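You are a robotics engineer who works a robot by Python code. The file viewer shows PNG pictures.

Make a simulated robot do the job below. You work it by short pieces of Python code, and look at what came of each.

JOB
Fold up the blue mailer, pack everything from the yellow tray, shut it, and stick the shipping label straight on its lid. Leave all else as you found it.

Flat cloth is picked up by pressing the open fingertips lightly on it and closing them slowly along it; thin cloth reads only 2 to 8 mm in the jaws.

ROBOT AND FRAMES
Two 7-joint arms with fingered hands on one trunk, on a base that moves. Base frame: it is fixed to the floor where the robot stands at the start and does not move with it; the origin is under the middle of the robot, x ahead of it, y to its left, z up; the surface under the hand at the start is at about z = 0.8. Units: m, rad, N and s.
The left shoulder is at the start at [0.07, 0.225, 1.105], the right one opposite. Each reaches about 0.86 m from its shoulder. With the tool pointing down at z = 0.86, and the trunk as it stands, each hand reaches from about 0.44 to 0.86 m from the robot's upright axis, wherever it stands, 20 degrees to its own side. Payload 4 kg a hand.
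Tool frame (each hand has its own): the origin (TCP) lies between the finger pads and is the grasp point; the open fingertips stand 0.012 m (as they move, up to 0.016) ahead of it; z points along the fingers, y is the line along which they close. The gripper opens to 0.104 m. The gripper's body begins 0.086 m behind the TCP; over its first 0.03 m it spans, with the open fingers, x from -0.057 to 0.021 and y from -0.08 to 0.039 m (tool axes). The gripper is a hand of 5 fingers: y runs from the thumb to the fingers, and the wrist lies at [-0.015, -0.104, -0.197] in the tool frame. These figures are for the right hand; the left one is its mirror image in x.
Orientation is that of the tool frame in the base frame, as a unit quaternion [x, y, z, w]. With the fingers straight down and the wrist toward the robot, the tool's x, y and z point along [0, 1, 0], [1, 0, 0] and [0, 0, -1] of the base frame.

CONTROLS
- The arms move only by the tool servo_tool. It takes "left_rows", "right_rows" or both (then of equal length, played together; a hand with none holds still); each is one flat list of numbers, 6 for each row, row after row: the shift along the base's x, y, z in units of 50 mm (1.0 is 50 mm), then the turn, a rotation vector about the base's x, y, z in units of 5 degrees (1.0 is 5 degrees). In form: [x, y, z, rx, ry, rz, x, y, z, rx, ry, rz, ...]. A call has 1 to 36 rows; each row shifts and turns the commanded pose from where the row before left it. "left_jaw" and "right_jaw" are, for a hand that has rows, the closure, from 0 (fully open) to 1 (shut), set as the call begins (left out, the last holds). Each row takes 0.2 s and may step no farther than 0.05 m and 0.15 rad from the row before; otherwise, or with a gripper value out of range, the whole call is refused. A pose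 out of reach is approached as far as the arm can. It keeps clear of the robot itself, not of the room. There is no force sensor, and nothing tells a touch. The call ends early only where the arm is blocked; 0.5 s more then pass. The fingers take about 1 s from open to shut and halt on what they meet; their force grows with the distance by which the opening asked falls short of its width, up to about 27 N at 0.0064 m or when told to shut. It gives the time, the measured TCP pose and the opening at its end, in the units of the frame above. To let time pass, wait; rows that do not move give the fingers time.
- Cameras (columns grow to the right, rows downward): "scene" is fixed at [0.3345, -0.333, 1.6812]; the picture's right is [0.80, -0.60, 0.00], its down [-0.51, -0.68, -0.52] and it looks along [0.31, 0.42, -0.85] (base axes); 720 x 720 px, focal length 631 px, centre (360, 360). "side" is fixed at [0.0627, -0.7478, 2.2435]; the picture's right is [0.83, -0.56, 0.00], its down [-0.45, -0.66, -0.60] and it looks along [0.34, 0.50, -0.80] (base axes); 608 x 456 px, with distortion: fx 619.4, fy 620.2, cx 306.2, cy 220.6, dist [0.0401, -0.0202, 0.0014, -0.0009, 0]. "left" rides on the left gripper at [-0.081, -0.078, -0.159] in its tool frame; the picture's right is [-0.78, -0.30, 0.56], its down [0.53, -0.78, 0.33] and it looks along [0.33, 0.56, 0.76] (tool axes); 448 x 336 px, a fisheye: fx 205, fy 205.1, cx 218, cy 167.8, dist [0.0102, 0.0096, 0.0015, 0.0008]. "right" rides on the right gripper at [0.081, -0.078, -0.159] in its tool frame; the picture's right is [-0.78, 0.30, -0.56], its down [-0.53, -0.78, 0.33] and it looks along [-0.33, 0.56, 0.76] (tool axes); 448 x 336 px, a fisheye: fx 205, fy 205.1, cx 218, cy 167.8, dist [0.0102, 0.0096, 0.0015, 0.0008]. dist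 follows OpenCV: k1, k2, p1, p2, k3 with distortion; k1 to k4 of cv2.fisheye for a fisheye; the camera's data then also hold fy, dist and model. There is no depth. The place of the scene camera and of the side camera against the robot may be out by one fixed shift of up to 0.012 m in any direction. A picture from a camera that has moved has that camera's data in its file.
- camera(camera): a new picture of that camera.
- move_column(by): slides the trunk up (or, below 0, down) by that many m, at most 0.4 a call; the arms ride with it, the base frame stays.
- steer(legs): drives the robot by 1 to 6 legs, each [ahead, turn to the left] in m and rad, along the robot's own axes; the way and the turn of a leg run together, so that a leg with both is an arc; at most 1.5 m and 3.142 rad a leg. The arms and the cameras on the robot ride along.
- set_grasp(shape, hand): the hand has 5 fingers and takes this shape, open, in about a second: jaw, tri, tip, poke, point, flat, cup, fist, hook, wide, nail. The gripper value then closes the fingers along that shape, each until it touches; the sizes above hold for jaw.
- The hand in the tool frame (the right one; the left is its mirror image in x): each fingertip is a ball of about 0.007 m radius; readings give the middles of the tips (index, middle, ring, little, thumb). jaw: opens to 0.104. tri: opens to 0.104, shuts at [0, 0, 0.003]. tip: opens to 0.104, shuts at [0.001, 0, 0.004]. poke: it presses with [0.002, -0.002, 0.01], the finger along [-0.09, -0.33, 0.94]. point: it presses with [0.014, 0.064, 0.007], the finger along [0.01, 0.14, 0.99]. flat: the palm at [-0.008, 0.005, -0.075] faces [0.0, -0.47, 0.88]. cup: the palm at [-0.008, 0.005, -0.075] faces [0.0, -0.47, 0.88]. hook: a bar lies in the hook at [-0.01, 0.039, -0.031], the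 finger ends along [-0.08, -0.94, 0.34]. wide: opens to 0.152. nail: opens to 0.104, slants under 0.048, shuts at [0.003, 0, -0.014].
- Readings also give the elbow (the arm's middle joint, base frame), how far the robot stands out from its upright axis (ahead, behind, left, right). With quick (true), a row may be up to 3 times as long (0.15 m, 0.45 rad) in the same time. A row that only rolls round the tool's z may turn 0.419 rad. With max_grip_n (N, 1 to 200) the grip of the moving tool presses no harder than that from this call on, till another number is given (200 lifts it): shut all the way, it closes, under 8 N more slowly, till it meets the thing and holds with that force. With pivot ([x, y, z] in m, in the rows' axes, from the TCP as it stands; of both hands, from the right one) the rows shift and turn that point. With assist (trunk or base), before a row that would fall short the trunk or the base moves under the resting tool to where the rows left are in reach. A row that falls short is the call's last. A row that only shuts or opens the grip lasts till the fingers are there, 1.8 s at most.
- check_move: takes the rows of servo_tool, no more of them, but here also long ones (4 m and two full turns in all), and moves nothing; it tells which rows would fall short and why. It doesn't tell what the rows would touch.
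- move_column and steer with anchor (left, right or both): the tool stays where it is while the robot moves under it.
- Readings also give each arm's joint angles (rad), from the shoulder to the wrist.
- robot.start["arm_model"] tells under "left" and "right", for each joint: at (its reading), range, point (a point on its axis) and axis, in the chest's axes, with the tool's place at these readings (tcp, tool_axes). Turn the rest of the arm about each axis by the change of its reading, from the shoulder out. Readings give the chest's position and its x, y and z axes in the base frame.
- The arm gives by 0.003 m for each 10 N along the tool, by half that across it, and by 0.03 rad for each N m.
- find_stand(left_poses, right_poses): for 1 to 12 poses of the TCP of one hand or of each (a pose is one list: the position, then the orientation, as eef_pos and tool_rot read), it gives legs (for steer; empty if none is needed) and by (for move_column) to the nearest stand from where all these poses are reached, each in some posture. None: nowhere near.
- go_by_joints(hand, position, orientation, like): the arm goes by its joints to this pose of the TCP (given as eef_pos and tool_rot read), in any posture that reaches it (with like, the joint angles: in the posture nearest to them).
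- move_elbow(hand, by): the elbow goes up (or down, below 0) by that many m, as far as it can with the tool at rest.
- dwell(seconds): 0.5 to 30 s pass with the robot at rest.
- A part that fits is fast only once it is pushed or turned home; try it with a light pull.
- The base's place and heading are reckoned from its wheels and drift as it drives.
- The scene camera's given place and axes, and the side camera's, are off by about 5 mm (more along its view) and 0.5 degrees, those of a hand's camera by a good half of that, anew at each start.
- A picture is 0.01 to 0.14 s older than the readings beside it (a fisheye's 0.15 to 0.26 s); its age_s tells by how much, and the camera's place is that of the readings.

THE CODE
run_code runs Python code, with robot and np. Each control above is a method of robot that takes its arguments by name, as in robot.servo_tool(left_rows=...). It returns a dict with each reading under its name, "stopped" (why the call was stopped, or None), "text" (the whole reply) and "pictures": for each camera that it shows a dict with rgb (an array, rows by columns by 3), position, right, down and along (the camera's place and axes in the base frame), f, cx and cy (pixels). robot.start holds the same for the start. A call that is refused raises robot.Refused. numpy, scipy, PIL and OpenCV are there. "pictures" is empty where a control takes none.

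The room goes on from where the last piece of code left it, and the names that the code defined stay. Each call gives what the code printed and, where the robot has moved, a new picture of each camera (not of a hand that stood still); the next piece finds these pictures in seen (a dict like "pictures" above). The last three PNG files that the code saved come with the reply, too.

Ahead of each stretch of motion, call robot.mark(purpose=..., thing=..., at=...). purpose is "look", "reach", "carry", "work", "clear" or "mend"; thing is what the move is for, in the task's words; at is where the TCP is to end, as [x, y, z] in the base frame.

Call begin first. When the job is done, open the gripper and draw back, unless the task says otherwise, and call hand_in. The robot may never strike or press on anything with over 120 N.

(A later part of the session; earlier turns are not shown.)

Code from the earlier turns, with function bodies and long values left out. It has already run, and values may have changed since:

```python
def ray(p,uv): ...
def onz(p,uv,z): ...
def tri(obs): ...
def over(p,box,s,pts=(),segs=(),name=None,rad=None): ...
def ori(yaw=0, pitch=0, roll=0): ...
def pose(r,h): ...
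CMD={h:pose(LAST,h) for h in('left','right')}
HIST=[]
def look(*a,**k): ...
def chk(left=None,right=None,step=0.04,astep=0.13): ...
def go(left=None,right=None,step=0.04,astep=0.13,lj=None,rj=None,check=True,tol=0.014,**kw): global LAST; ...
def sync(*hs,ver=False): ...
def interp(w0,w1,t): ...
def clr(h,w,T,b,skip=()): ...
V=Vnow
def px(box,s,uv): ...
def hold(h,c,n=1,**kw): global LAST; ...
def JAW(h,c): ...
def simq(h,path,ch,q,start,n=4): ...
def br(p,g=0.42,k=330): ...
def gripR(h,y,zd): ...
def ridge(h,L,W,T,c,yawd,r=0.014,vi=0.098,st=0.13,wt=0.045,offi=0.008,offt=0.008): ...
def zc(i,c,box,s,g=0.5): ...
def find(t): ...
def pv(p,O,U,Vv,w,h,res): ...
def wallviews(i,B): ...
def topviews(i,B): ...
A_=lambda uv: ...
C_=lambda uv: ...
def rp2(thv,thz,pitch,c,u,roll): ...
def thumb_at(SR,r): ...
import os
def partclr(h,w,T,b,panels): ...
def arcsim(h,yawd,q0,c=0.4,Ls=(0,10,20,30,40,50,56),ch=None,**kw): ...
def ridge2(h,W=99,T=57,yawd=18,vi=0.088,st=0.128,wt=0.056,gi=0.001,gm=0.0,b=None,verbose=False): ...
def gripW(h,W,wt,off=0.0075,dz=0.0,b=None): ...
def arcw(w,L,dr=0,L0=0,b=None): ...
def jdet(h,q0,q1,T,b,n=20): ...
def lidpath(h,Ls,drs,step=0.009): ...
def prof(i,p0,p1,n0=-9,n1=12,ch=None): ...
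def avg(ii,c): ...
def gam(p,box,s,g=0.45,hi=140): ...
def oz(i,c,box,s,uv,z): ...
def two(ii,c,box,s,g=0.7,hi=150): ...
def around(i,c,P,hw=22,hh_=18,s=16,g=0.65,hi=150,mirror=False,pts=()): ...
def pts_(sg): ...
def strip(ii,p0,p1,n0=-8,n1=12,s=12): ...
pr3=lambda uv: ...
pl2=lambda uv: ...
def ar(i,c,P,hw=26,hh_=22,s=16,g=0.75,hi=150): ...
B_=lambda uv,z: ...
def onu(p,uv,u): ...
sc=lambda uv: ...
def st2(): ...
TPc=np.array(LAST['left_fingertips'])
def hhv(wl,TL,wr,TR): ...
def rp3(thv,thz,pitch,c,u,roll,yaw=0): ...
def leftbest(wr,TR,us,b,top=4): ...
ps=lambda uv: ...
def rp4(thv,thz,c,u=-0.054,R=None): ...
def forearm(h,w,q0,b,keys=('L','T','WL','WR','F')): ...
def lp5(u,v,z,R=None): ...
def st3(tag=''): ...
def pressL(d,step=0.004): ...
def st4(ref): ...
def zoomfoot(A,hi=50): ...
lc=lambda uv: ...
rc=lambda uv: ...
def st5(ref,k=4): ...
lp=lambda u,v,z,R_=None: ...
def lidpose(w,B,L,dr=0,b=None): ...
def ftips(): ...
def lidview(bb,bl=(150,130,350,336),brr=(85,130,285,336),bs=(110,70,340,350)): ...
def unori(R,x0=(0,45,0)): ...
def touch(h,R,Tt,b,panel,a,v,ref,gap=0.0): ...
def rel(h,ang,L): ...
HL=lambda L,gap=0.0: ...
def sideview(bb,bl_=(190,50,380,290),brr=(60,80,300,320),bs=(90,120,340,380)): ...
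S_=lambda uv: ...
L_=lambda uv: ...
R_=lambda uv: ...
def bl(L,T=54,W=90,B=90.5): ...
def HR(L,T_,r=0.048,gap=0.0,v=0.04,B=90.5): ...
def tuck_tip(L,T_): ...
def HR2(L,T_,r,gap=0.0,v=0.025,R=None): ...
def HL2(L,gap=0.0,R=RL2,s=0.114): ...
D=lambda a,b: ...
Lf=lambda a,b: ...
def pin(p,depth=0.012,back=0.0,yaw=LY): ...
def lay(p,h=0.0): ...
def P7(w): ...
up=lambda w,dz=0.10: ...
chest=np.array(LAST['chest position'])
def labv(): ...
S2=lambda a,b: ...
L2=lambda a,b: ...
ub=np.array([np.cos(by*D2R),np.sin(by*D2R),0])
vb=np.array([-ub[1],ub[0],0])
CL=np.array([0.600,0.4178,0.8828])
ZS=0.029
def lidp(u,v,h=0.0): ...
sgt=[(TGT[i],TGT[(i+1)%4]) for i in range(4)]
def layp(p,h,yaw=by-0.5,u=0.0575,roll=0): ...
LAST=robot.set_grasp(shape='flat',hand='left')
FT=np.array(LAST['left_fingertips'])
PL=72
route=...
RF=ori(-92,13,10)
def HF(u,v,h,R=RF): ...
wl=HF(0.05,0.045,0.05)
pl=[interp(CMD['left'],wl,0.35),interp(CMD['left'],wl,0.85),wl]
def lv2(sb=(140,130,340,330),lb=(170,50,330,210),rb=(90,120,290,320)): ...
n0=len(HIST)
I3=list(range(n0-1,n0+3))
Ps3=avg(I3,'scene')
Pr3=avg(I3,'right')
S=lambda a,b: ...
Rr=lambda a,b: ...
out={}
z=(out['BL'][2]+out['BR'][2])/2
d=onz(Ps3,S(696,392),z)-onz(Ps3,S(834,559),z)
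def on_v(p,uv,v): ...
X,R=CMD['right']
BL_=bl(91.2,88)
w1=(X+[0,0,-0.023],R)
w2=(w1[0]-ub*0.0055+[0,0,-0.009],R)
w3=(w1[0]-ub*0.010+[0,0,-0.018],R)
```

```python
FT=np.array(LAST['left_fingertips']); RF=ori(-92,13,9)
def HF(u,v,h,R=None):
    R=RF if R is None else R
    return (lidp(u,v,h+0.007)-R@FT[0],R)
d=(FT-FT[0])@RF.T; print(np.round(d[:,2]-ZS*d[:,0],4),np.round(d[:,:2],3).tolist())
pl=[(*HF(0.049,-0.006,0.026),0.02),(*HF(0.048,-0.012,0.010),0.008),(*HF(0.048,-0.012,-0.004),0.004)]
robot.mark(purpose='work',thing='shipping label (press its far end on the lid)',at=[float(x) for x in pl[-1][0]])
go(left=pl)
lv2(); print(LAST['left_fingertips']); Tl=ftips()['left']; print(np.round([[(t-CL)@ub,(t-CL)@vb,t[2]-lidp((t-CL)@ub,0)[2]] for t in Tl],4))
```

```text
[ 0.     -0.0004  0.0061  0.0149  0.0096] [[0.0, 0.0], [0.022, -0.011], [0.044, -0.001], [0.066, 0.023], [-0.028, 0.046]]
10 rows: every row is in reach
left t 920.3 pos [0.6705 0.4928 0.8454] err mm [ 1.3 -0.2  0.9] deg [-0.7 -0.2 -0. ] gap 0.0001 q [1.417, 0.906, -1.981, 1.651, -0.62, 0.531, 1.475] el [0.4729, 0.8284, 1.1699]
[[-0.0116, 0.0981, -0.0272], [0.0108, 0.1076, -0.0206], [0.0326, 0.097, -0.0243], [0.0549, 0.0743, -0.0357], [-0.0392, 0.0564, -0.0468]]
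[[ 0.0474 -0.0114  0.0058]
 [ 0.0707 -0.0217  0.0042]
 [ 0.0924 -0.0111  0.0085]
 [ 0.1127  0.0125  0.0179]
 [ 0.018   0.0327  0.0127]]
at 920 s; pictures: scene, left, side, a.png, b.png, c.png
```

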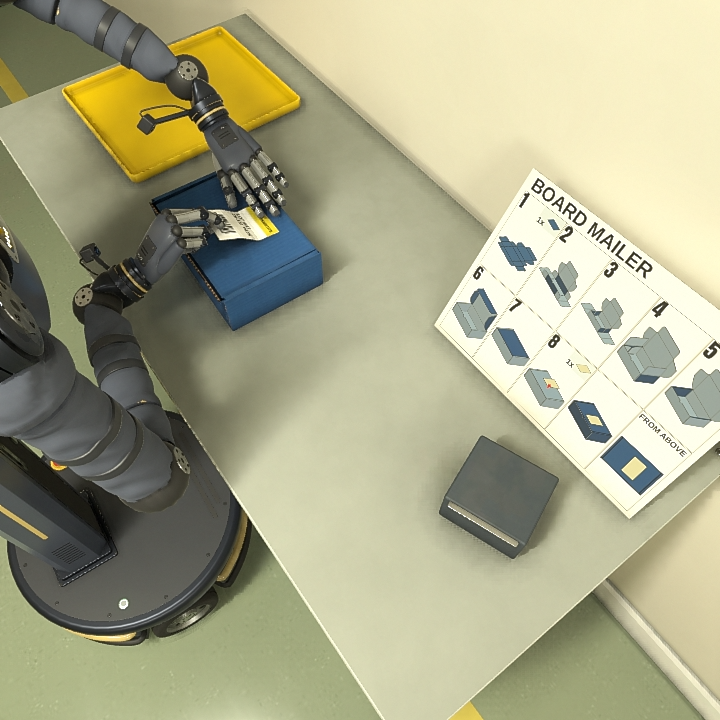

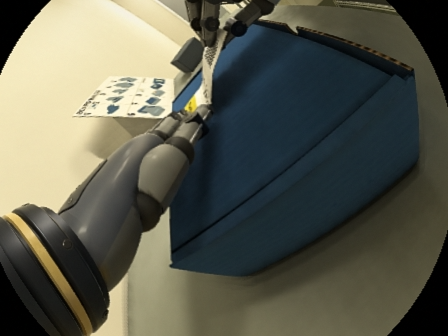

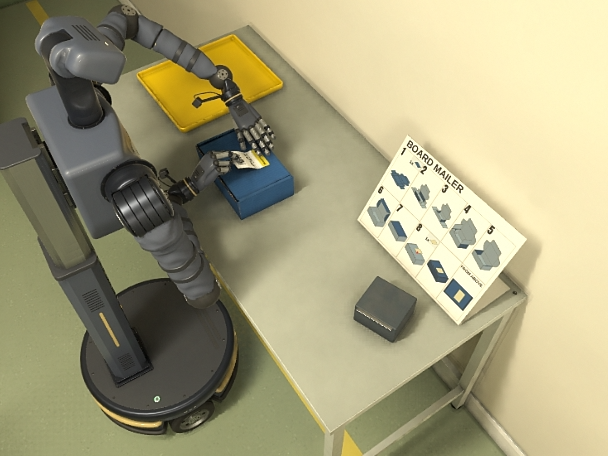

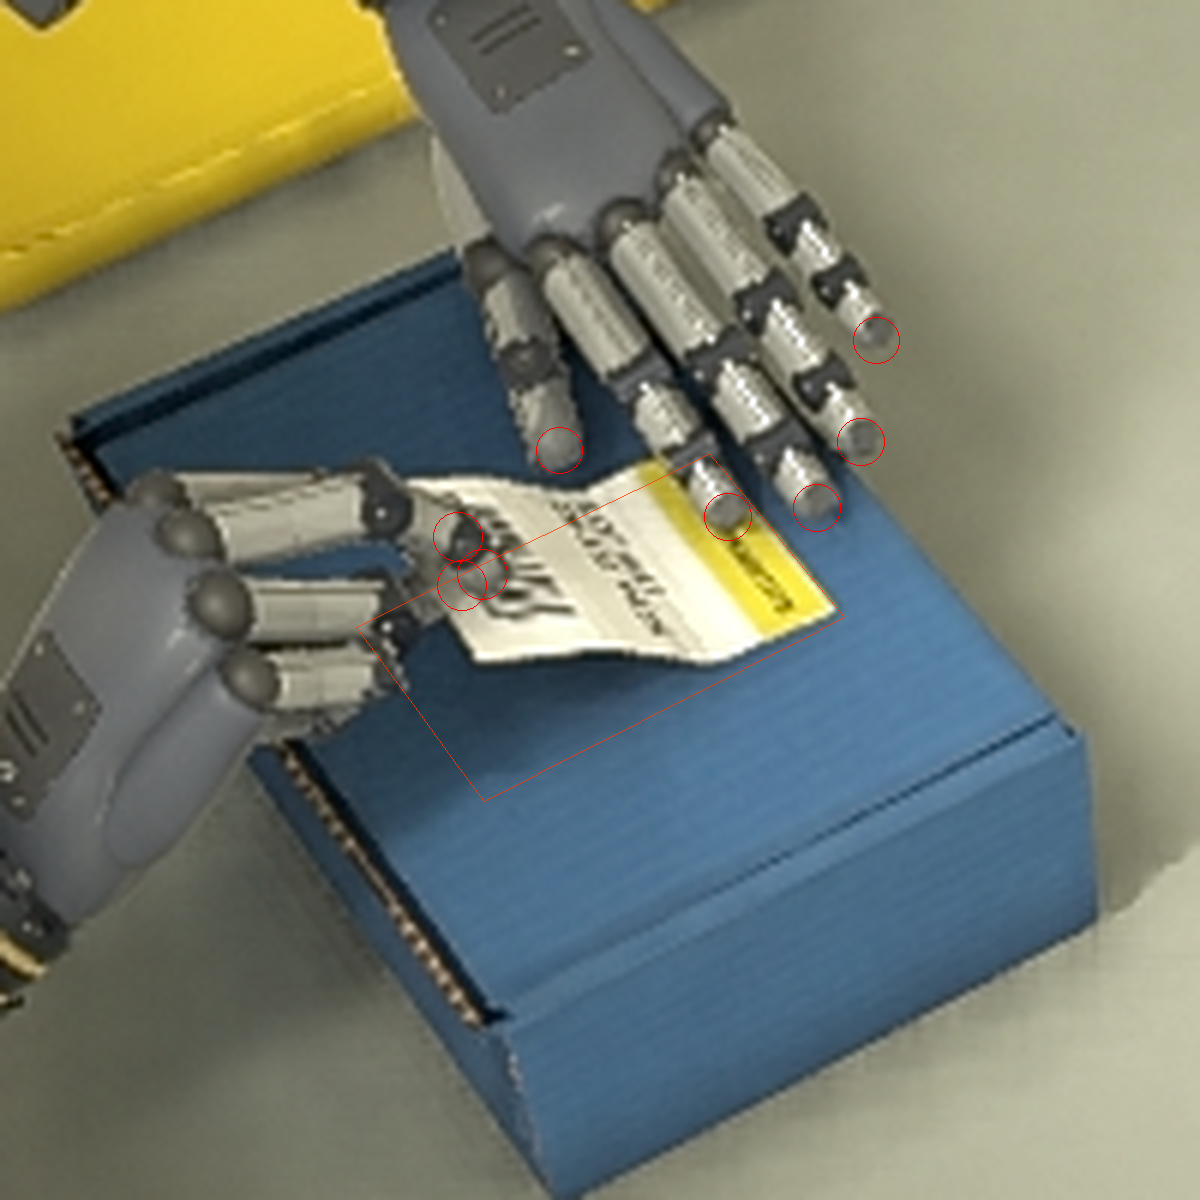

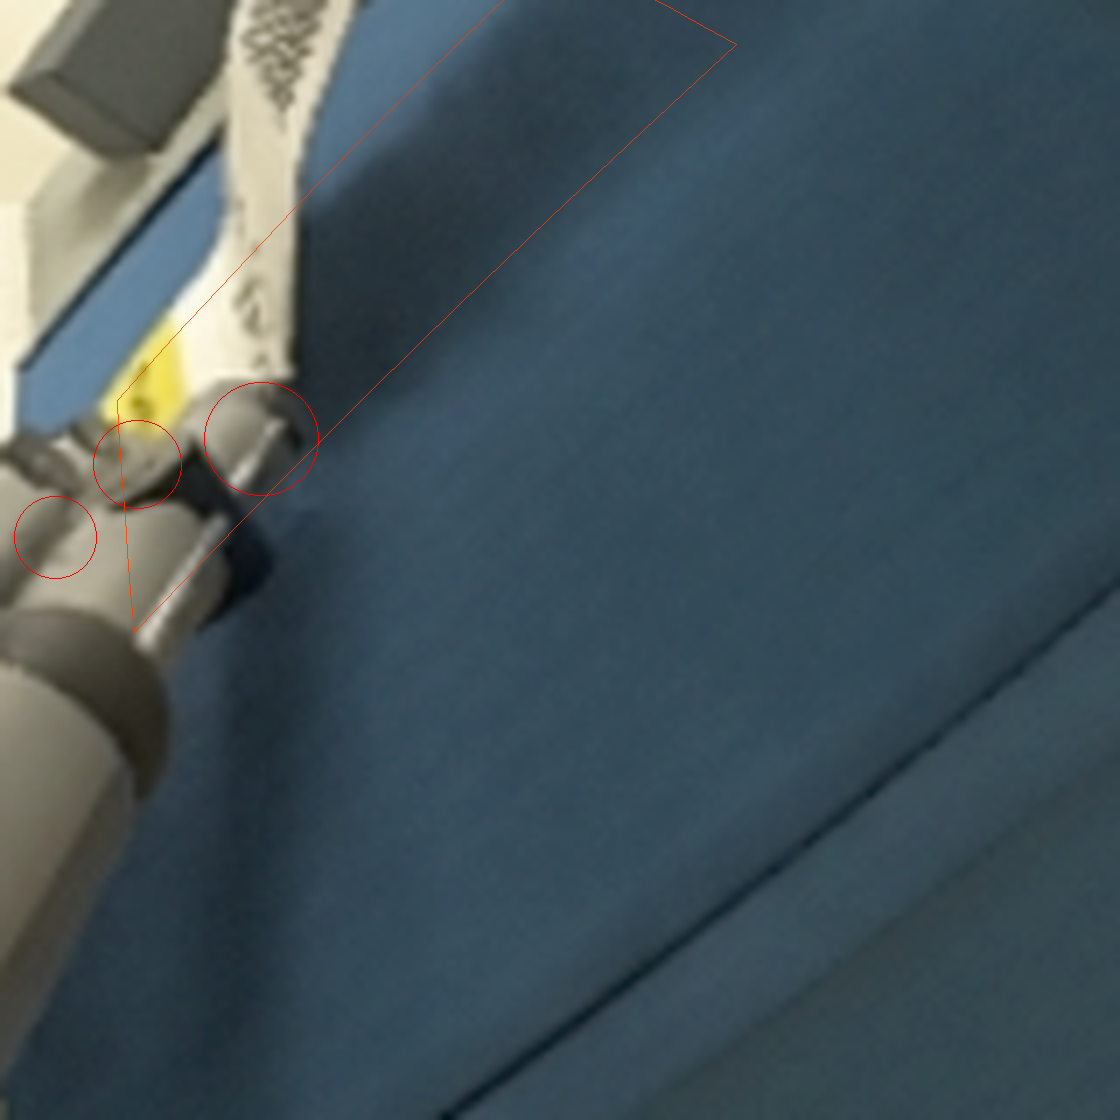

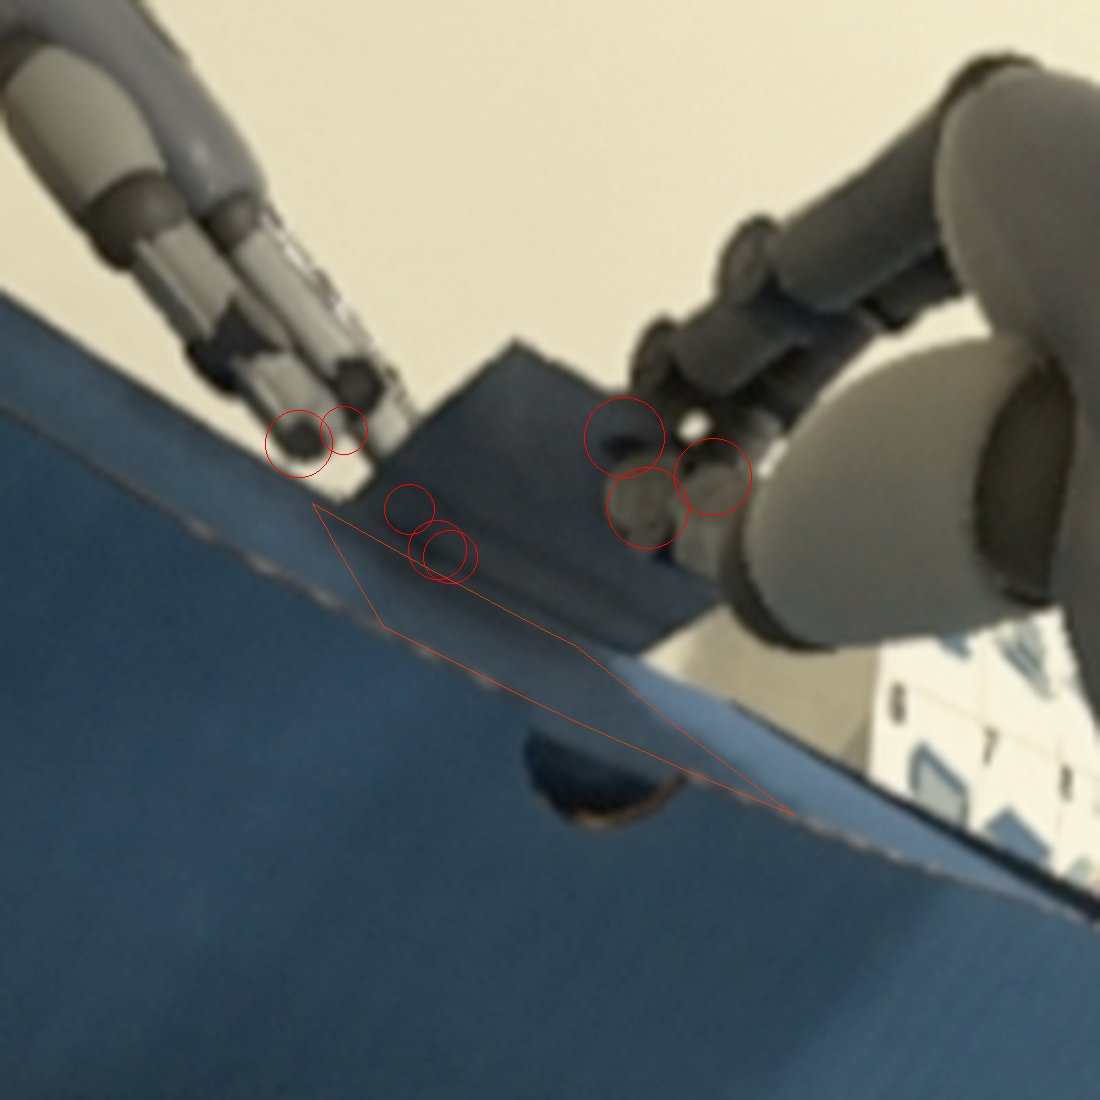

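```python
X,R=CMD['right']
pr=[(X-ub*0.055+[0,0,0.002],R,0.010),(X-ub*0.085+[0,-0.02,0.015],ori(4,68,0),0.025)]
robot.mark(purpose='clear',thing='shipping label',at=[float(x) for x in pr[-1][0]])
chk(right=pr)
hold('right',0.8)
go(right=pr)
lv2()
```

```text
8 rows: every row is in reach
t 921.8 None [0.5628, 0.4006, 0.9237] 0.0243 [[0.009, 0.0171, 0.0044], [-0.0094, 0.0172, 0.0038], [-0.0248, -0.007, -0.0572], [-0.0375, -0.0084, -0.0638], [0.0, -0.0231, 0.0029]]
8 rows: every row is in reach
right t 923.9 pos [0.4782 0.3825 0.9376] err mm [-0.3 -1.3 -1.5] deg [0.1 0.  0.5] gap 0.0188 q [0.084, 0.37, -1.574, 2.068, 1.407, 1.433, -1.665] el [0.246, 0.0385, 0.896]
at 924 s; pictures: scene, right, side, a.png, b.png, c.png
```

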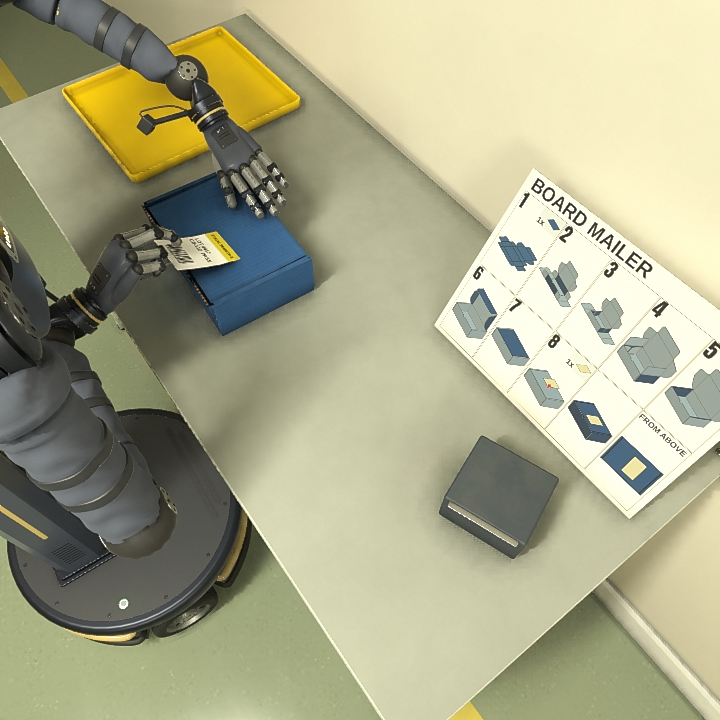

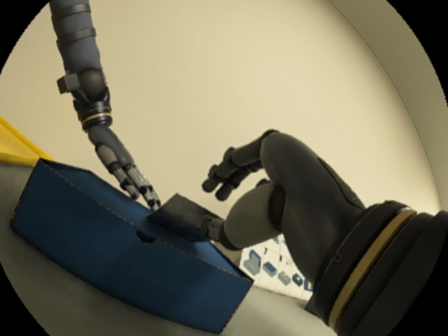

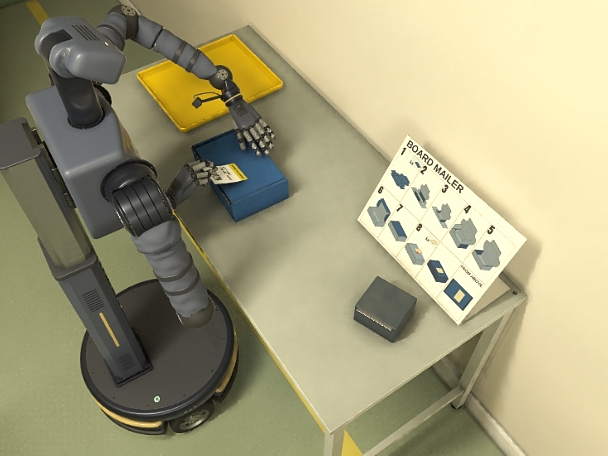

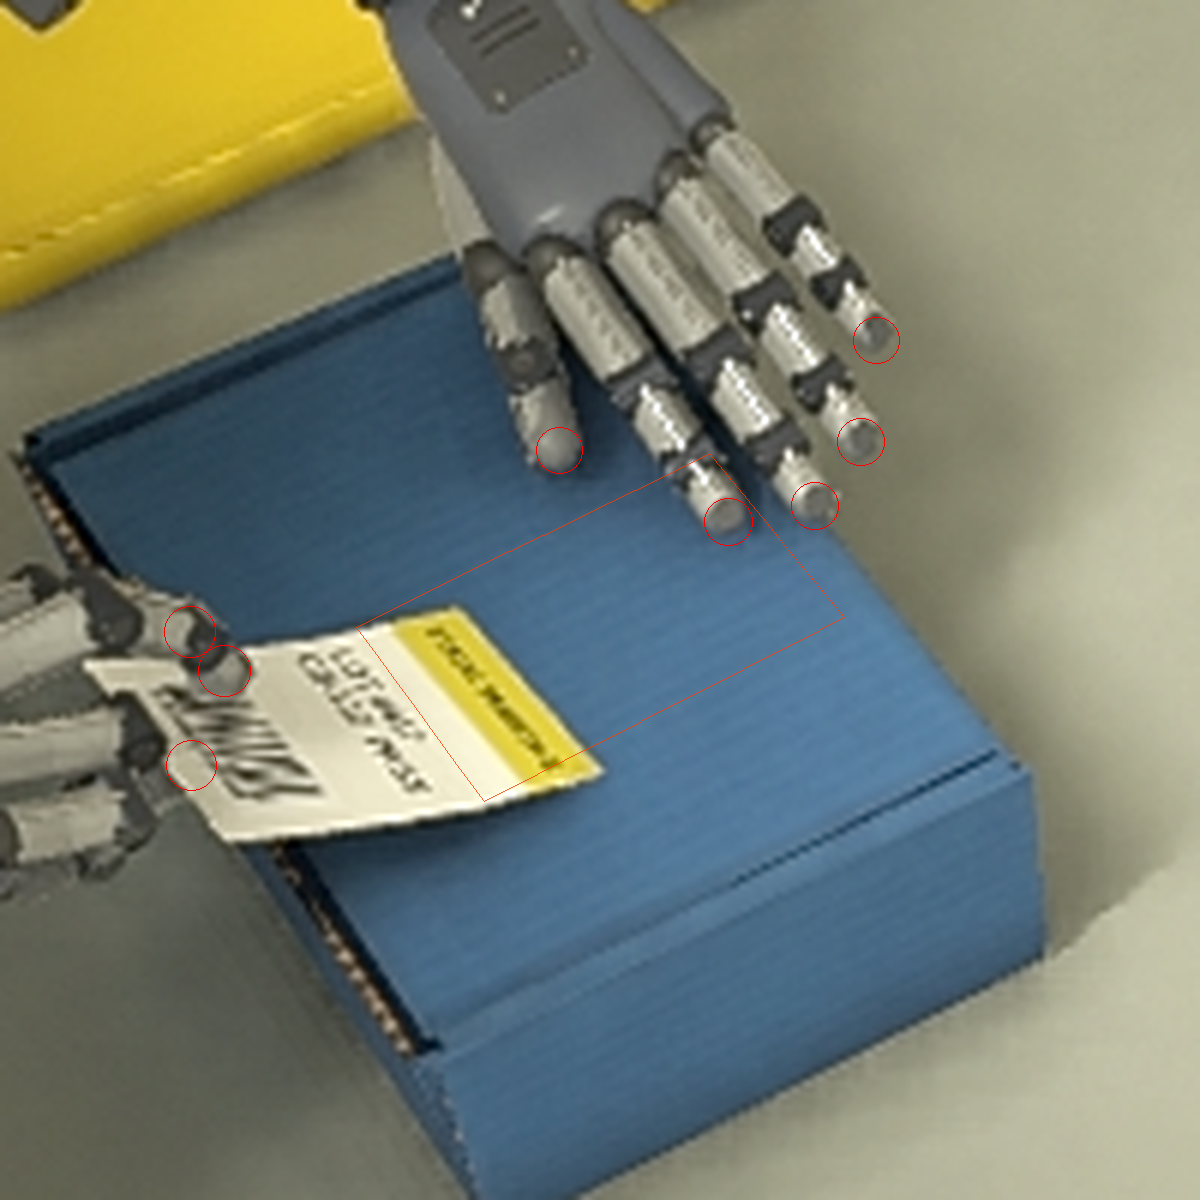

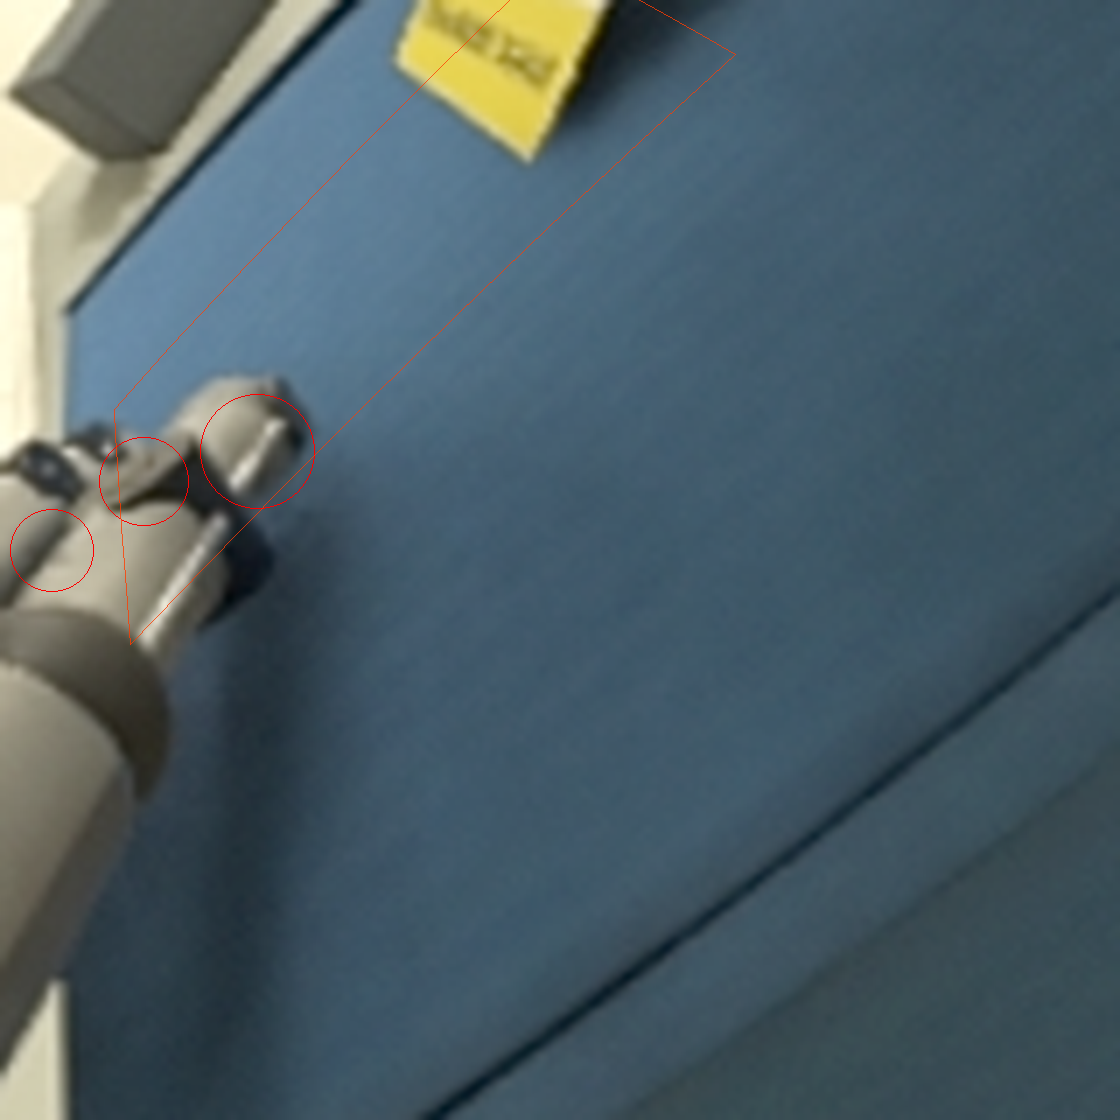

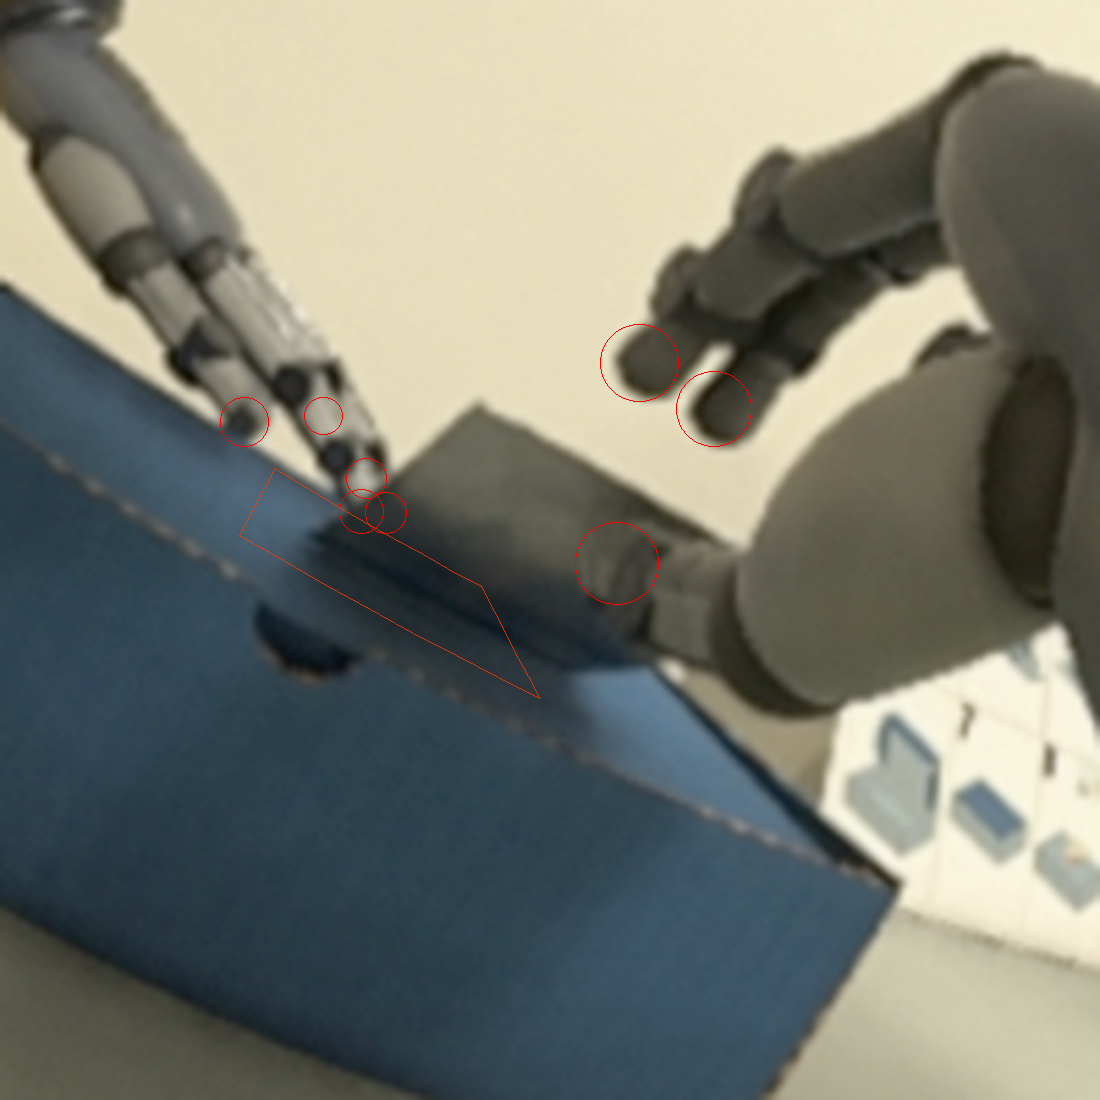

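```python
n0=len(HIST)
for i in range(3): look()
I4=list(range(n0-1,n0+3)); Ps4=avg(I4,'scene'); Pr4=avg(I4,'right'); Pl4=avg(I4,'left')
S=lambda a,b:px((140,130),6,(a,b)); Rr=lambda a,b:px((90,120),5.5,(a,b)); Lf=lambda a,b:px((170,50),7,(a,b))
X,R=pose(LAST,'right'); th=np.array(LAST['right_fingertips'][4]); print(th,LAST['right_fingertips'])
P,e=tri([(Ps4,S(81,660)),(Pr4,Rr(478,401))]); print('FL',P,e,'rel thumb (tool)',np.round(R.T@(P-X)-th,4))
B1,e=tri([(Ps4,S(458,603)),(Pl4,Lf(530,165))]); print('BL',B1,e)
B2,e=tri([(Ps4,S(607,772)),(Pl4,Lf(392,62))]); print('BR',B2,e)
d=B1-B2; print('yaw',np.degrees(np.arctan2(d[1],d[0]))-90,np.linalg.norm(d),np.linalg.norm(B1-P))
# thumb underside in tool frame (on plane x_tool=0.003)
for uv in ((800,716),(740,690),(680,662),(620,612),(880,690)):
    dd=R.T@ray(Pr4,Rr(*uv)); o=R.T@(Pr4['position']-X); t=(0.003-o[0])/dd[0]; q=o+t*dd; print(uv,np.round(q,4),'z at lay',round((w3[0]+w3[1]@q)[2],4),'u',round((w3[0]+w3[1]@q-CL)@ub,4))
gam(Pr4,(130,160,260,260),11,0.5,200).save('a.png'); gam(Pl4,(190,0,300,80),12,0.6,255).save('b.png'); gam(Ps4,(130,210,250,290),12,0.9,255).save('c.png')
```

```text
[ 0.0005 -0.0191  0.003 ] [[0.009, 0.0171, 0.0044], [-0.0074, 0.0169, 0.0042], [-0.0245, -0.0065, -0.0555], [-0.0366, -0.009, -0.0622], [0.0005, -0.0191, 0.003]]
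FL [0.4646 0.4204 0.9325] [array([0.3037, 0.6781]), array([-0.3398, -1.2967])] rel thumb (tool) [ 0.0384  0.0103 -0.0109]
BL [0.5707 0.4259 0.8849] [array([ 0.4365, -0.261 ]), array([ 0.779 , -0.4916])]
BR [0.5732 0.3475 0.885 ] [array([ 0.4625, -0.3084]), array([ 0.6096, -0.3852])]
yaw 1.8062976049281474 0.07847417453083533 0.11647099071372079
(800, 716) [ 0.003  -0.0466 -0.0598] z at lay 0.8983 u -0.1072
(740, 690) [ 0.003  -0.0428 -0.0463] z at lay 0.8977 u -0.0932
(680, 662) [ 0.003  -0.0381 -0.0299] z at lay 0.8972 u -0.0761
(620, 612) [ 0.003  -0.0283 -0.007 ] z at lay 0.8994 u -0.0513
(880, 690) [ 0.003  -0.044  -0.0722] z at lay 0.9046 u -0.1183
at 924 s; pictures: a.png, b.png, c.png
```

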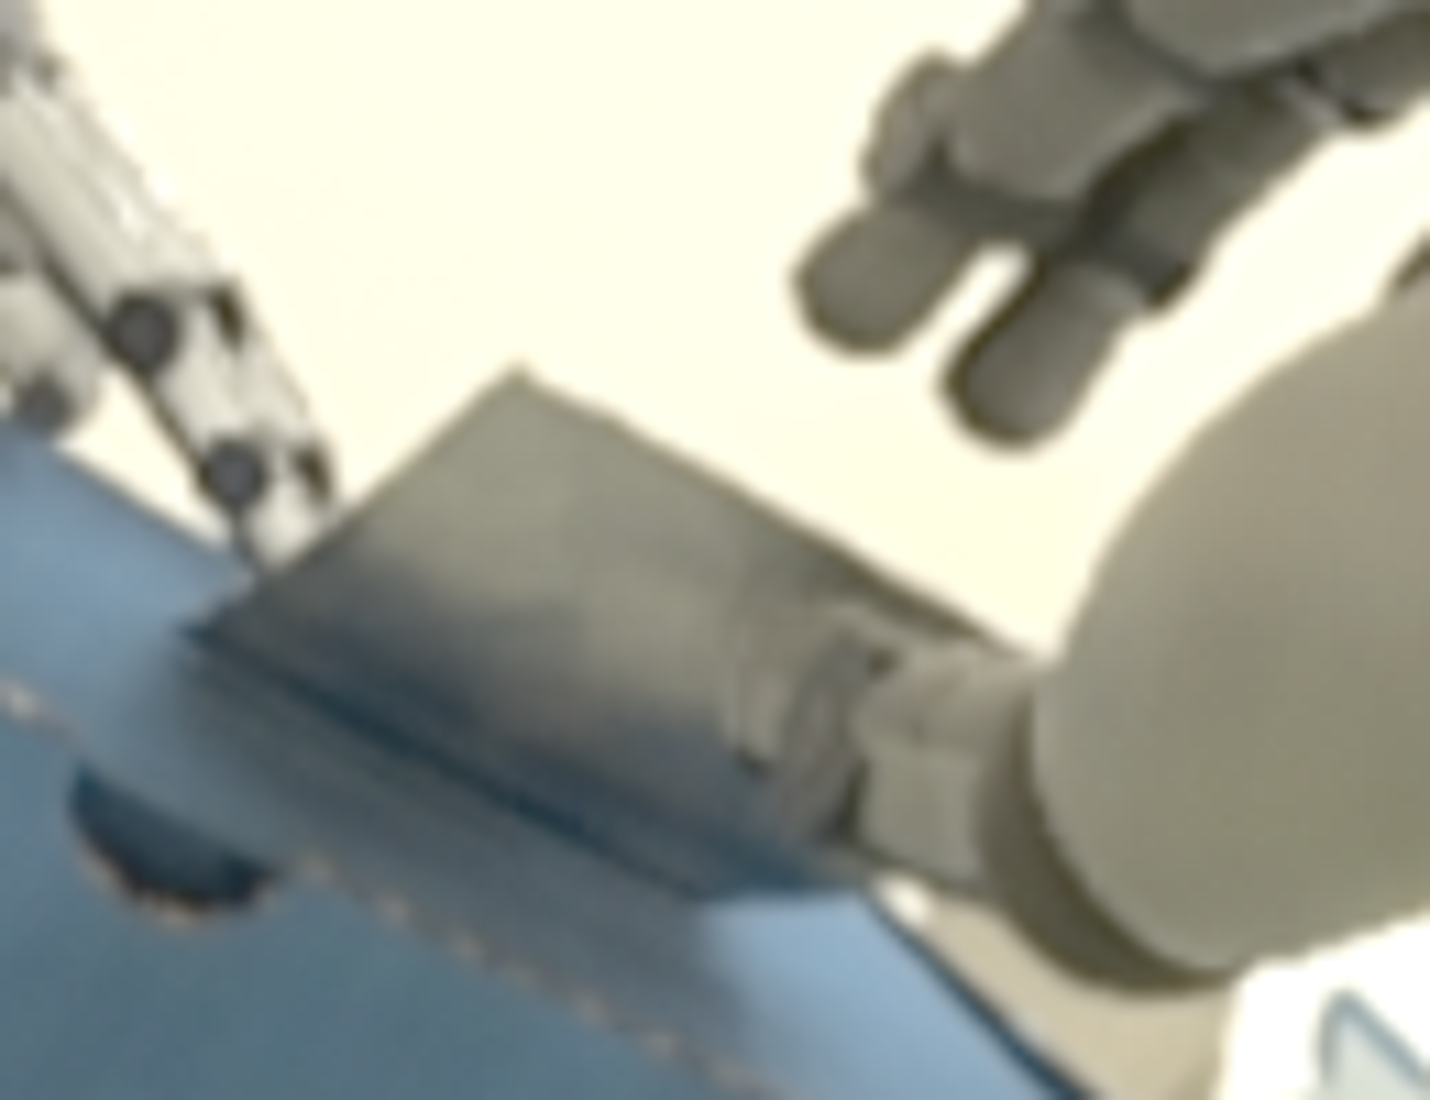

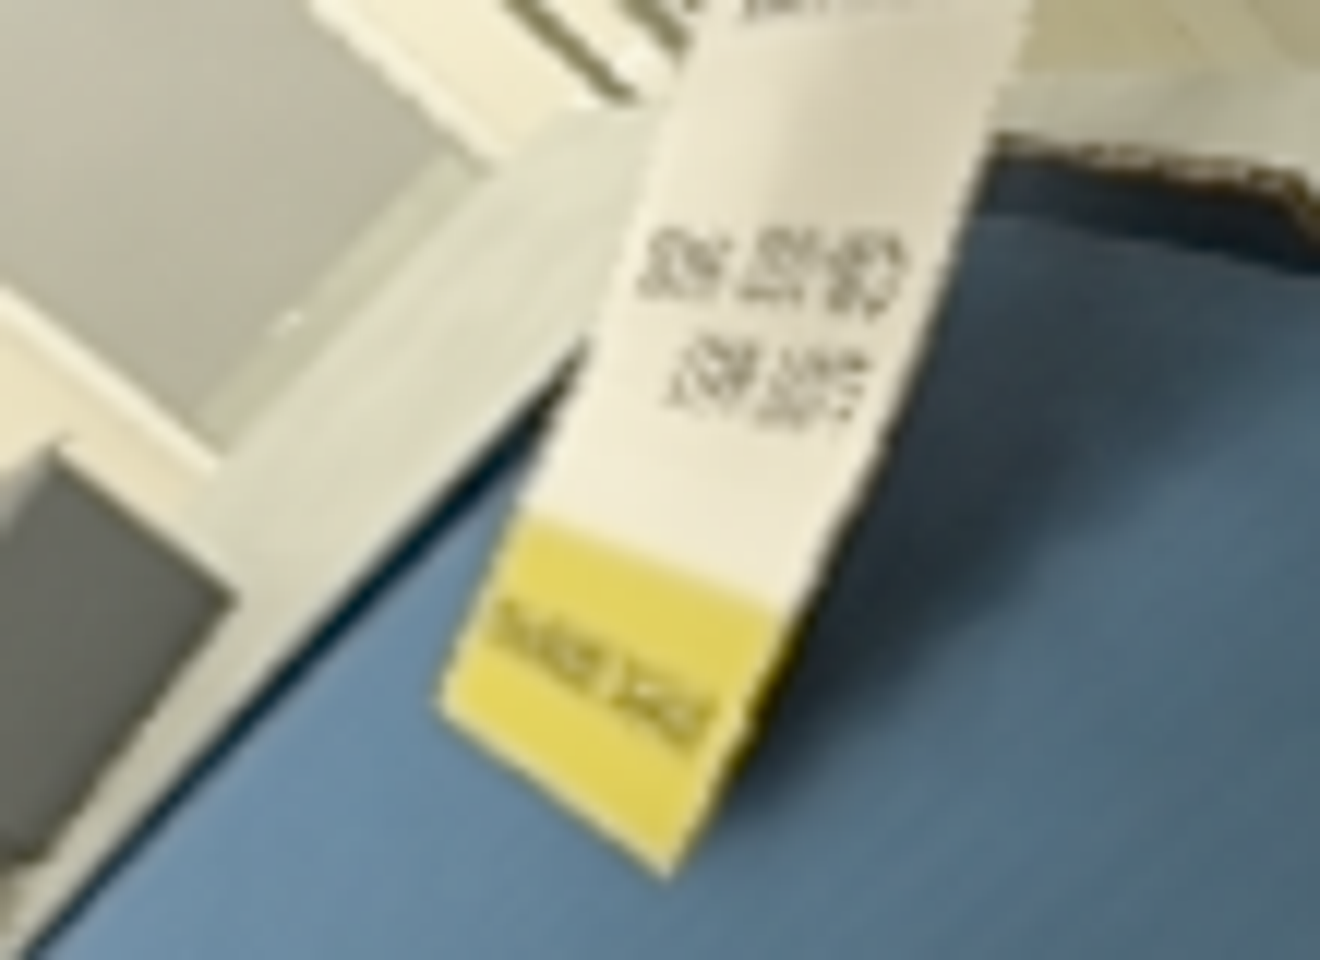

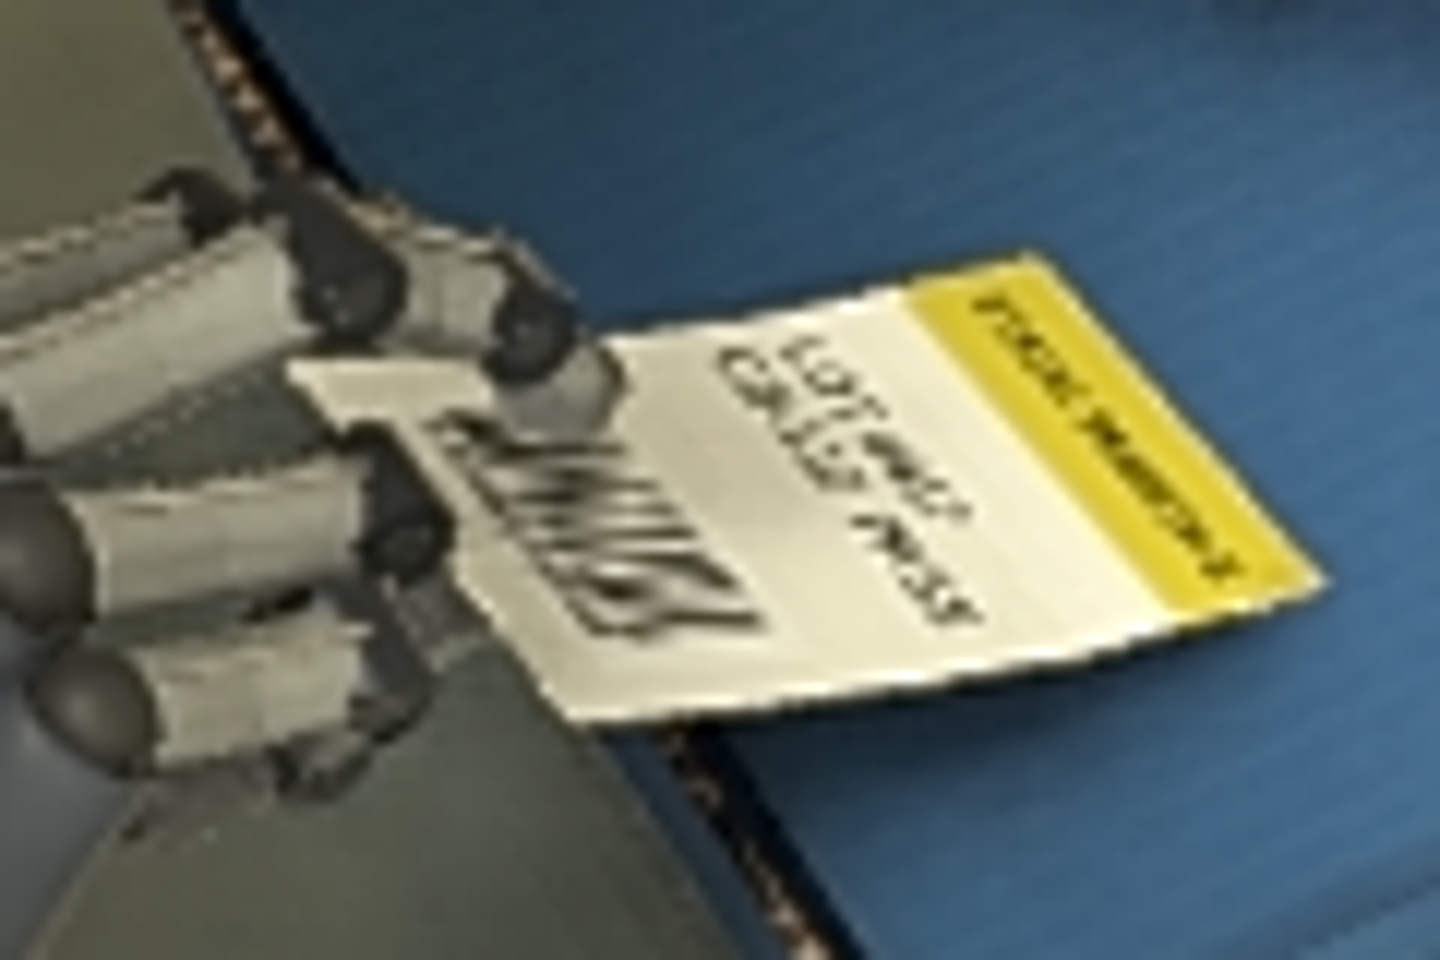

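```python
print(TPc)
RP=ori(-88,19,0)
def HP(u,v,h,R=None,tip=None):
    R=RP if R is None else R; tip=np.array(TPc[0]) if tip is None else tip
    return (lidp(u,v,h+0.007)-R@tip,R)
robot.mark(purpose='mend',thing='shipping label (came off with the thumb)',at=[float(x) for x in layp(PL,0.02)[0]])
hold('right',1.0,max_grip_n=4)
Xl,Rl=CMD['left']; Xr,Rr_=CMD['right']
wl=(Xl+[-0.01,0.005,0.10],ori(-89,17,4))
go(left=[(Xl+[0,0,0.03],Rl,0.02),(*wl,0.03)],right=[(Xr+[0.004,0.002,0.022],Rr_,0.012),(np.array([0.53,0.395,0.968]),ori(-1,69,0),0.025)])
LAST=robot.set_grasp(shape='poke',hand='left'); cr=CMD['right']; sync(); CMD['right']=cr; print(LAST['left_fingertips'],LAST['right_fingertips'])
lv2(sb=(130,130,340,340))
```

```text
[[-0.0027 -0.0002  0.0031]
 [ 0.0091 -0.0039 -0.0469]
 [ 0.0255 -0.0071 -0.0542]
 [ 0.0377 -0.0092 -0.062 ]
 [-0.0065 -0.0027 -0.0409]]
t 925.7 None [0.4787, 0.3827, 0.9377] 0.0027 [[0.0076, 0.0039, 0.0038], [-0.0087, 0.0026, 0.0027], [-0.0254, -0.0056, -0.0623], [-0.0365, -0.0077, -0.0667], [0.0012, -0.0096, 0.0019]]
5 rows: every row is in reach
left t 927.3 pos [0.6569 0.4993 0.9443] err mm [-2.3  1.3 -0.2] deg [-0.2  0.   0.2] gap 0.0001 q [1.648, 1.023, -2.009, 1.801, -0.6, 0.635, 1.705] el [0.4472, 0.8563, 1.2174]
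right t 927.3 pos [0.5257 0.394  0.9659] err mm [-4.3 -1.  -2.1] deg [-0.1  0.1  0.3] gap 0.0015 q [0.14, 0.257, -1.468, 2.044, 1.491, 1.415, -1.766] el [0.2692, 0.0784, 0.8898]
[[-0.0015, 0.0052, 0.0039], [0.0095, -0.0035, -0.0455], [0.0248, -0.0069, -0.0506], [0.0387, -0.0087, -0.0552], [-0.0117, 0.0019, -0.0392]] [[0.0078, 0.0024, 0.0046], [-0.0084, 0.0031, 0.0034], [-0.0254, -0.0056, -0.0623], [-0.0356, -0.0068, -0.0681], [0.0013, -0.0098, 0.0017]]
at 928 s; pictures: scene, right, left, side, a.png, b.png, c.png
```

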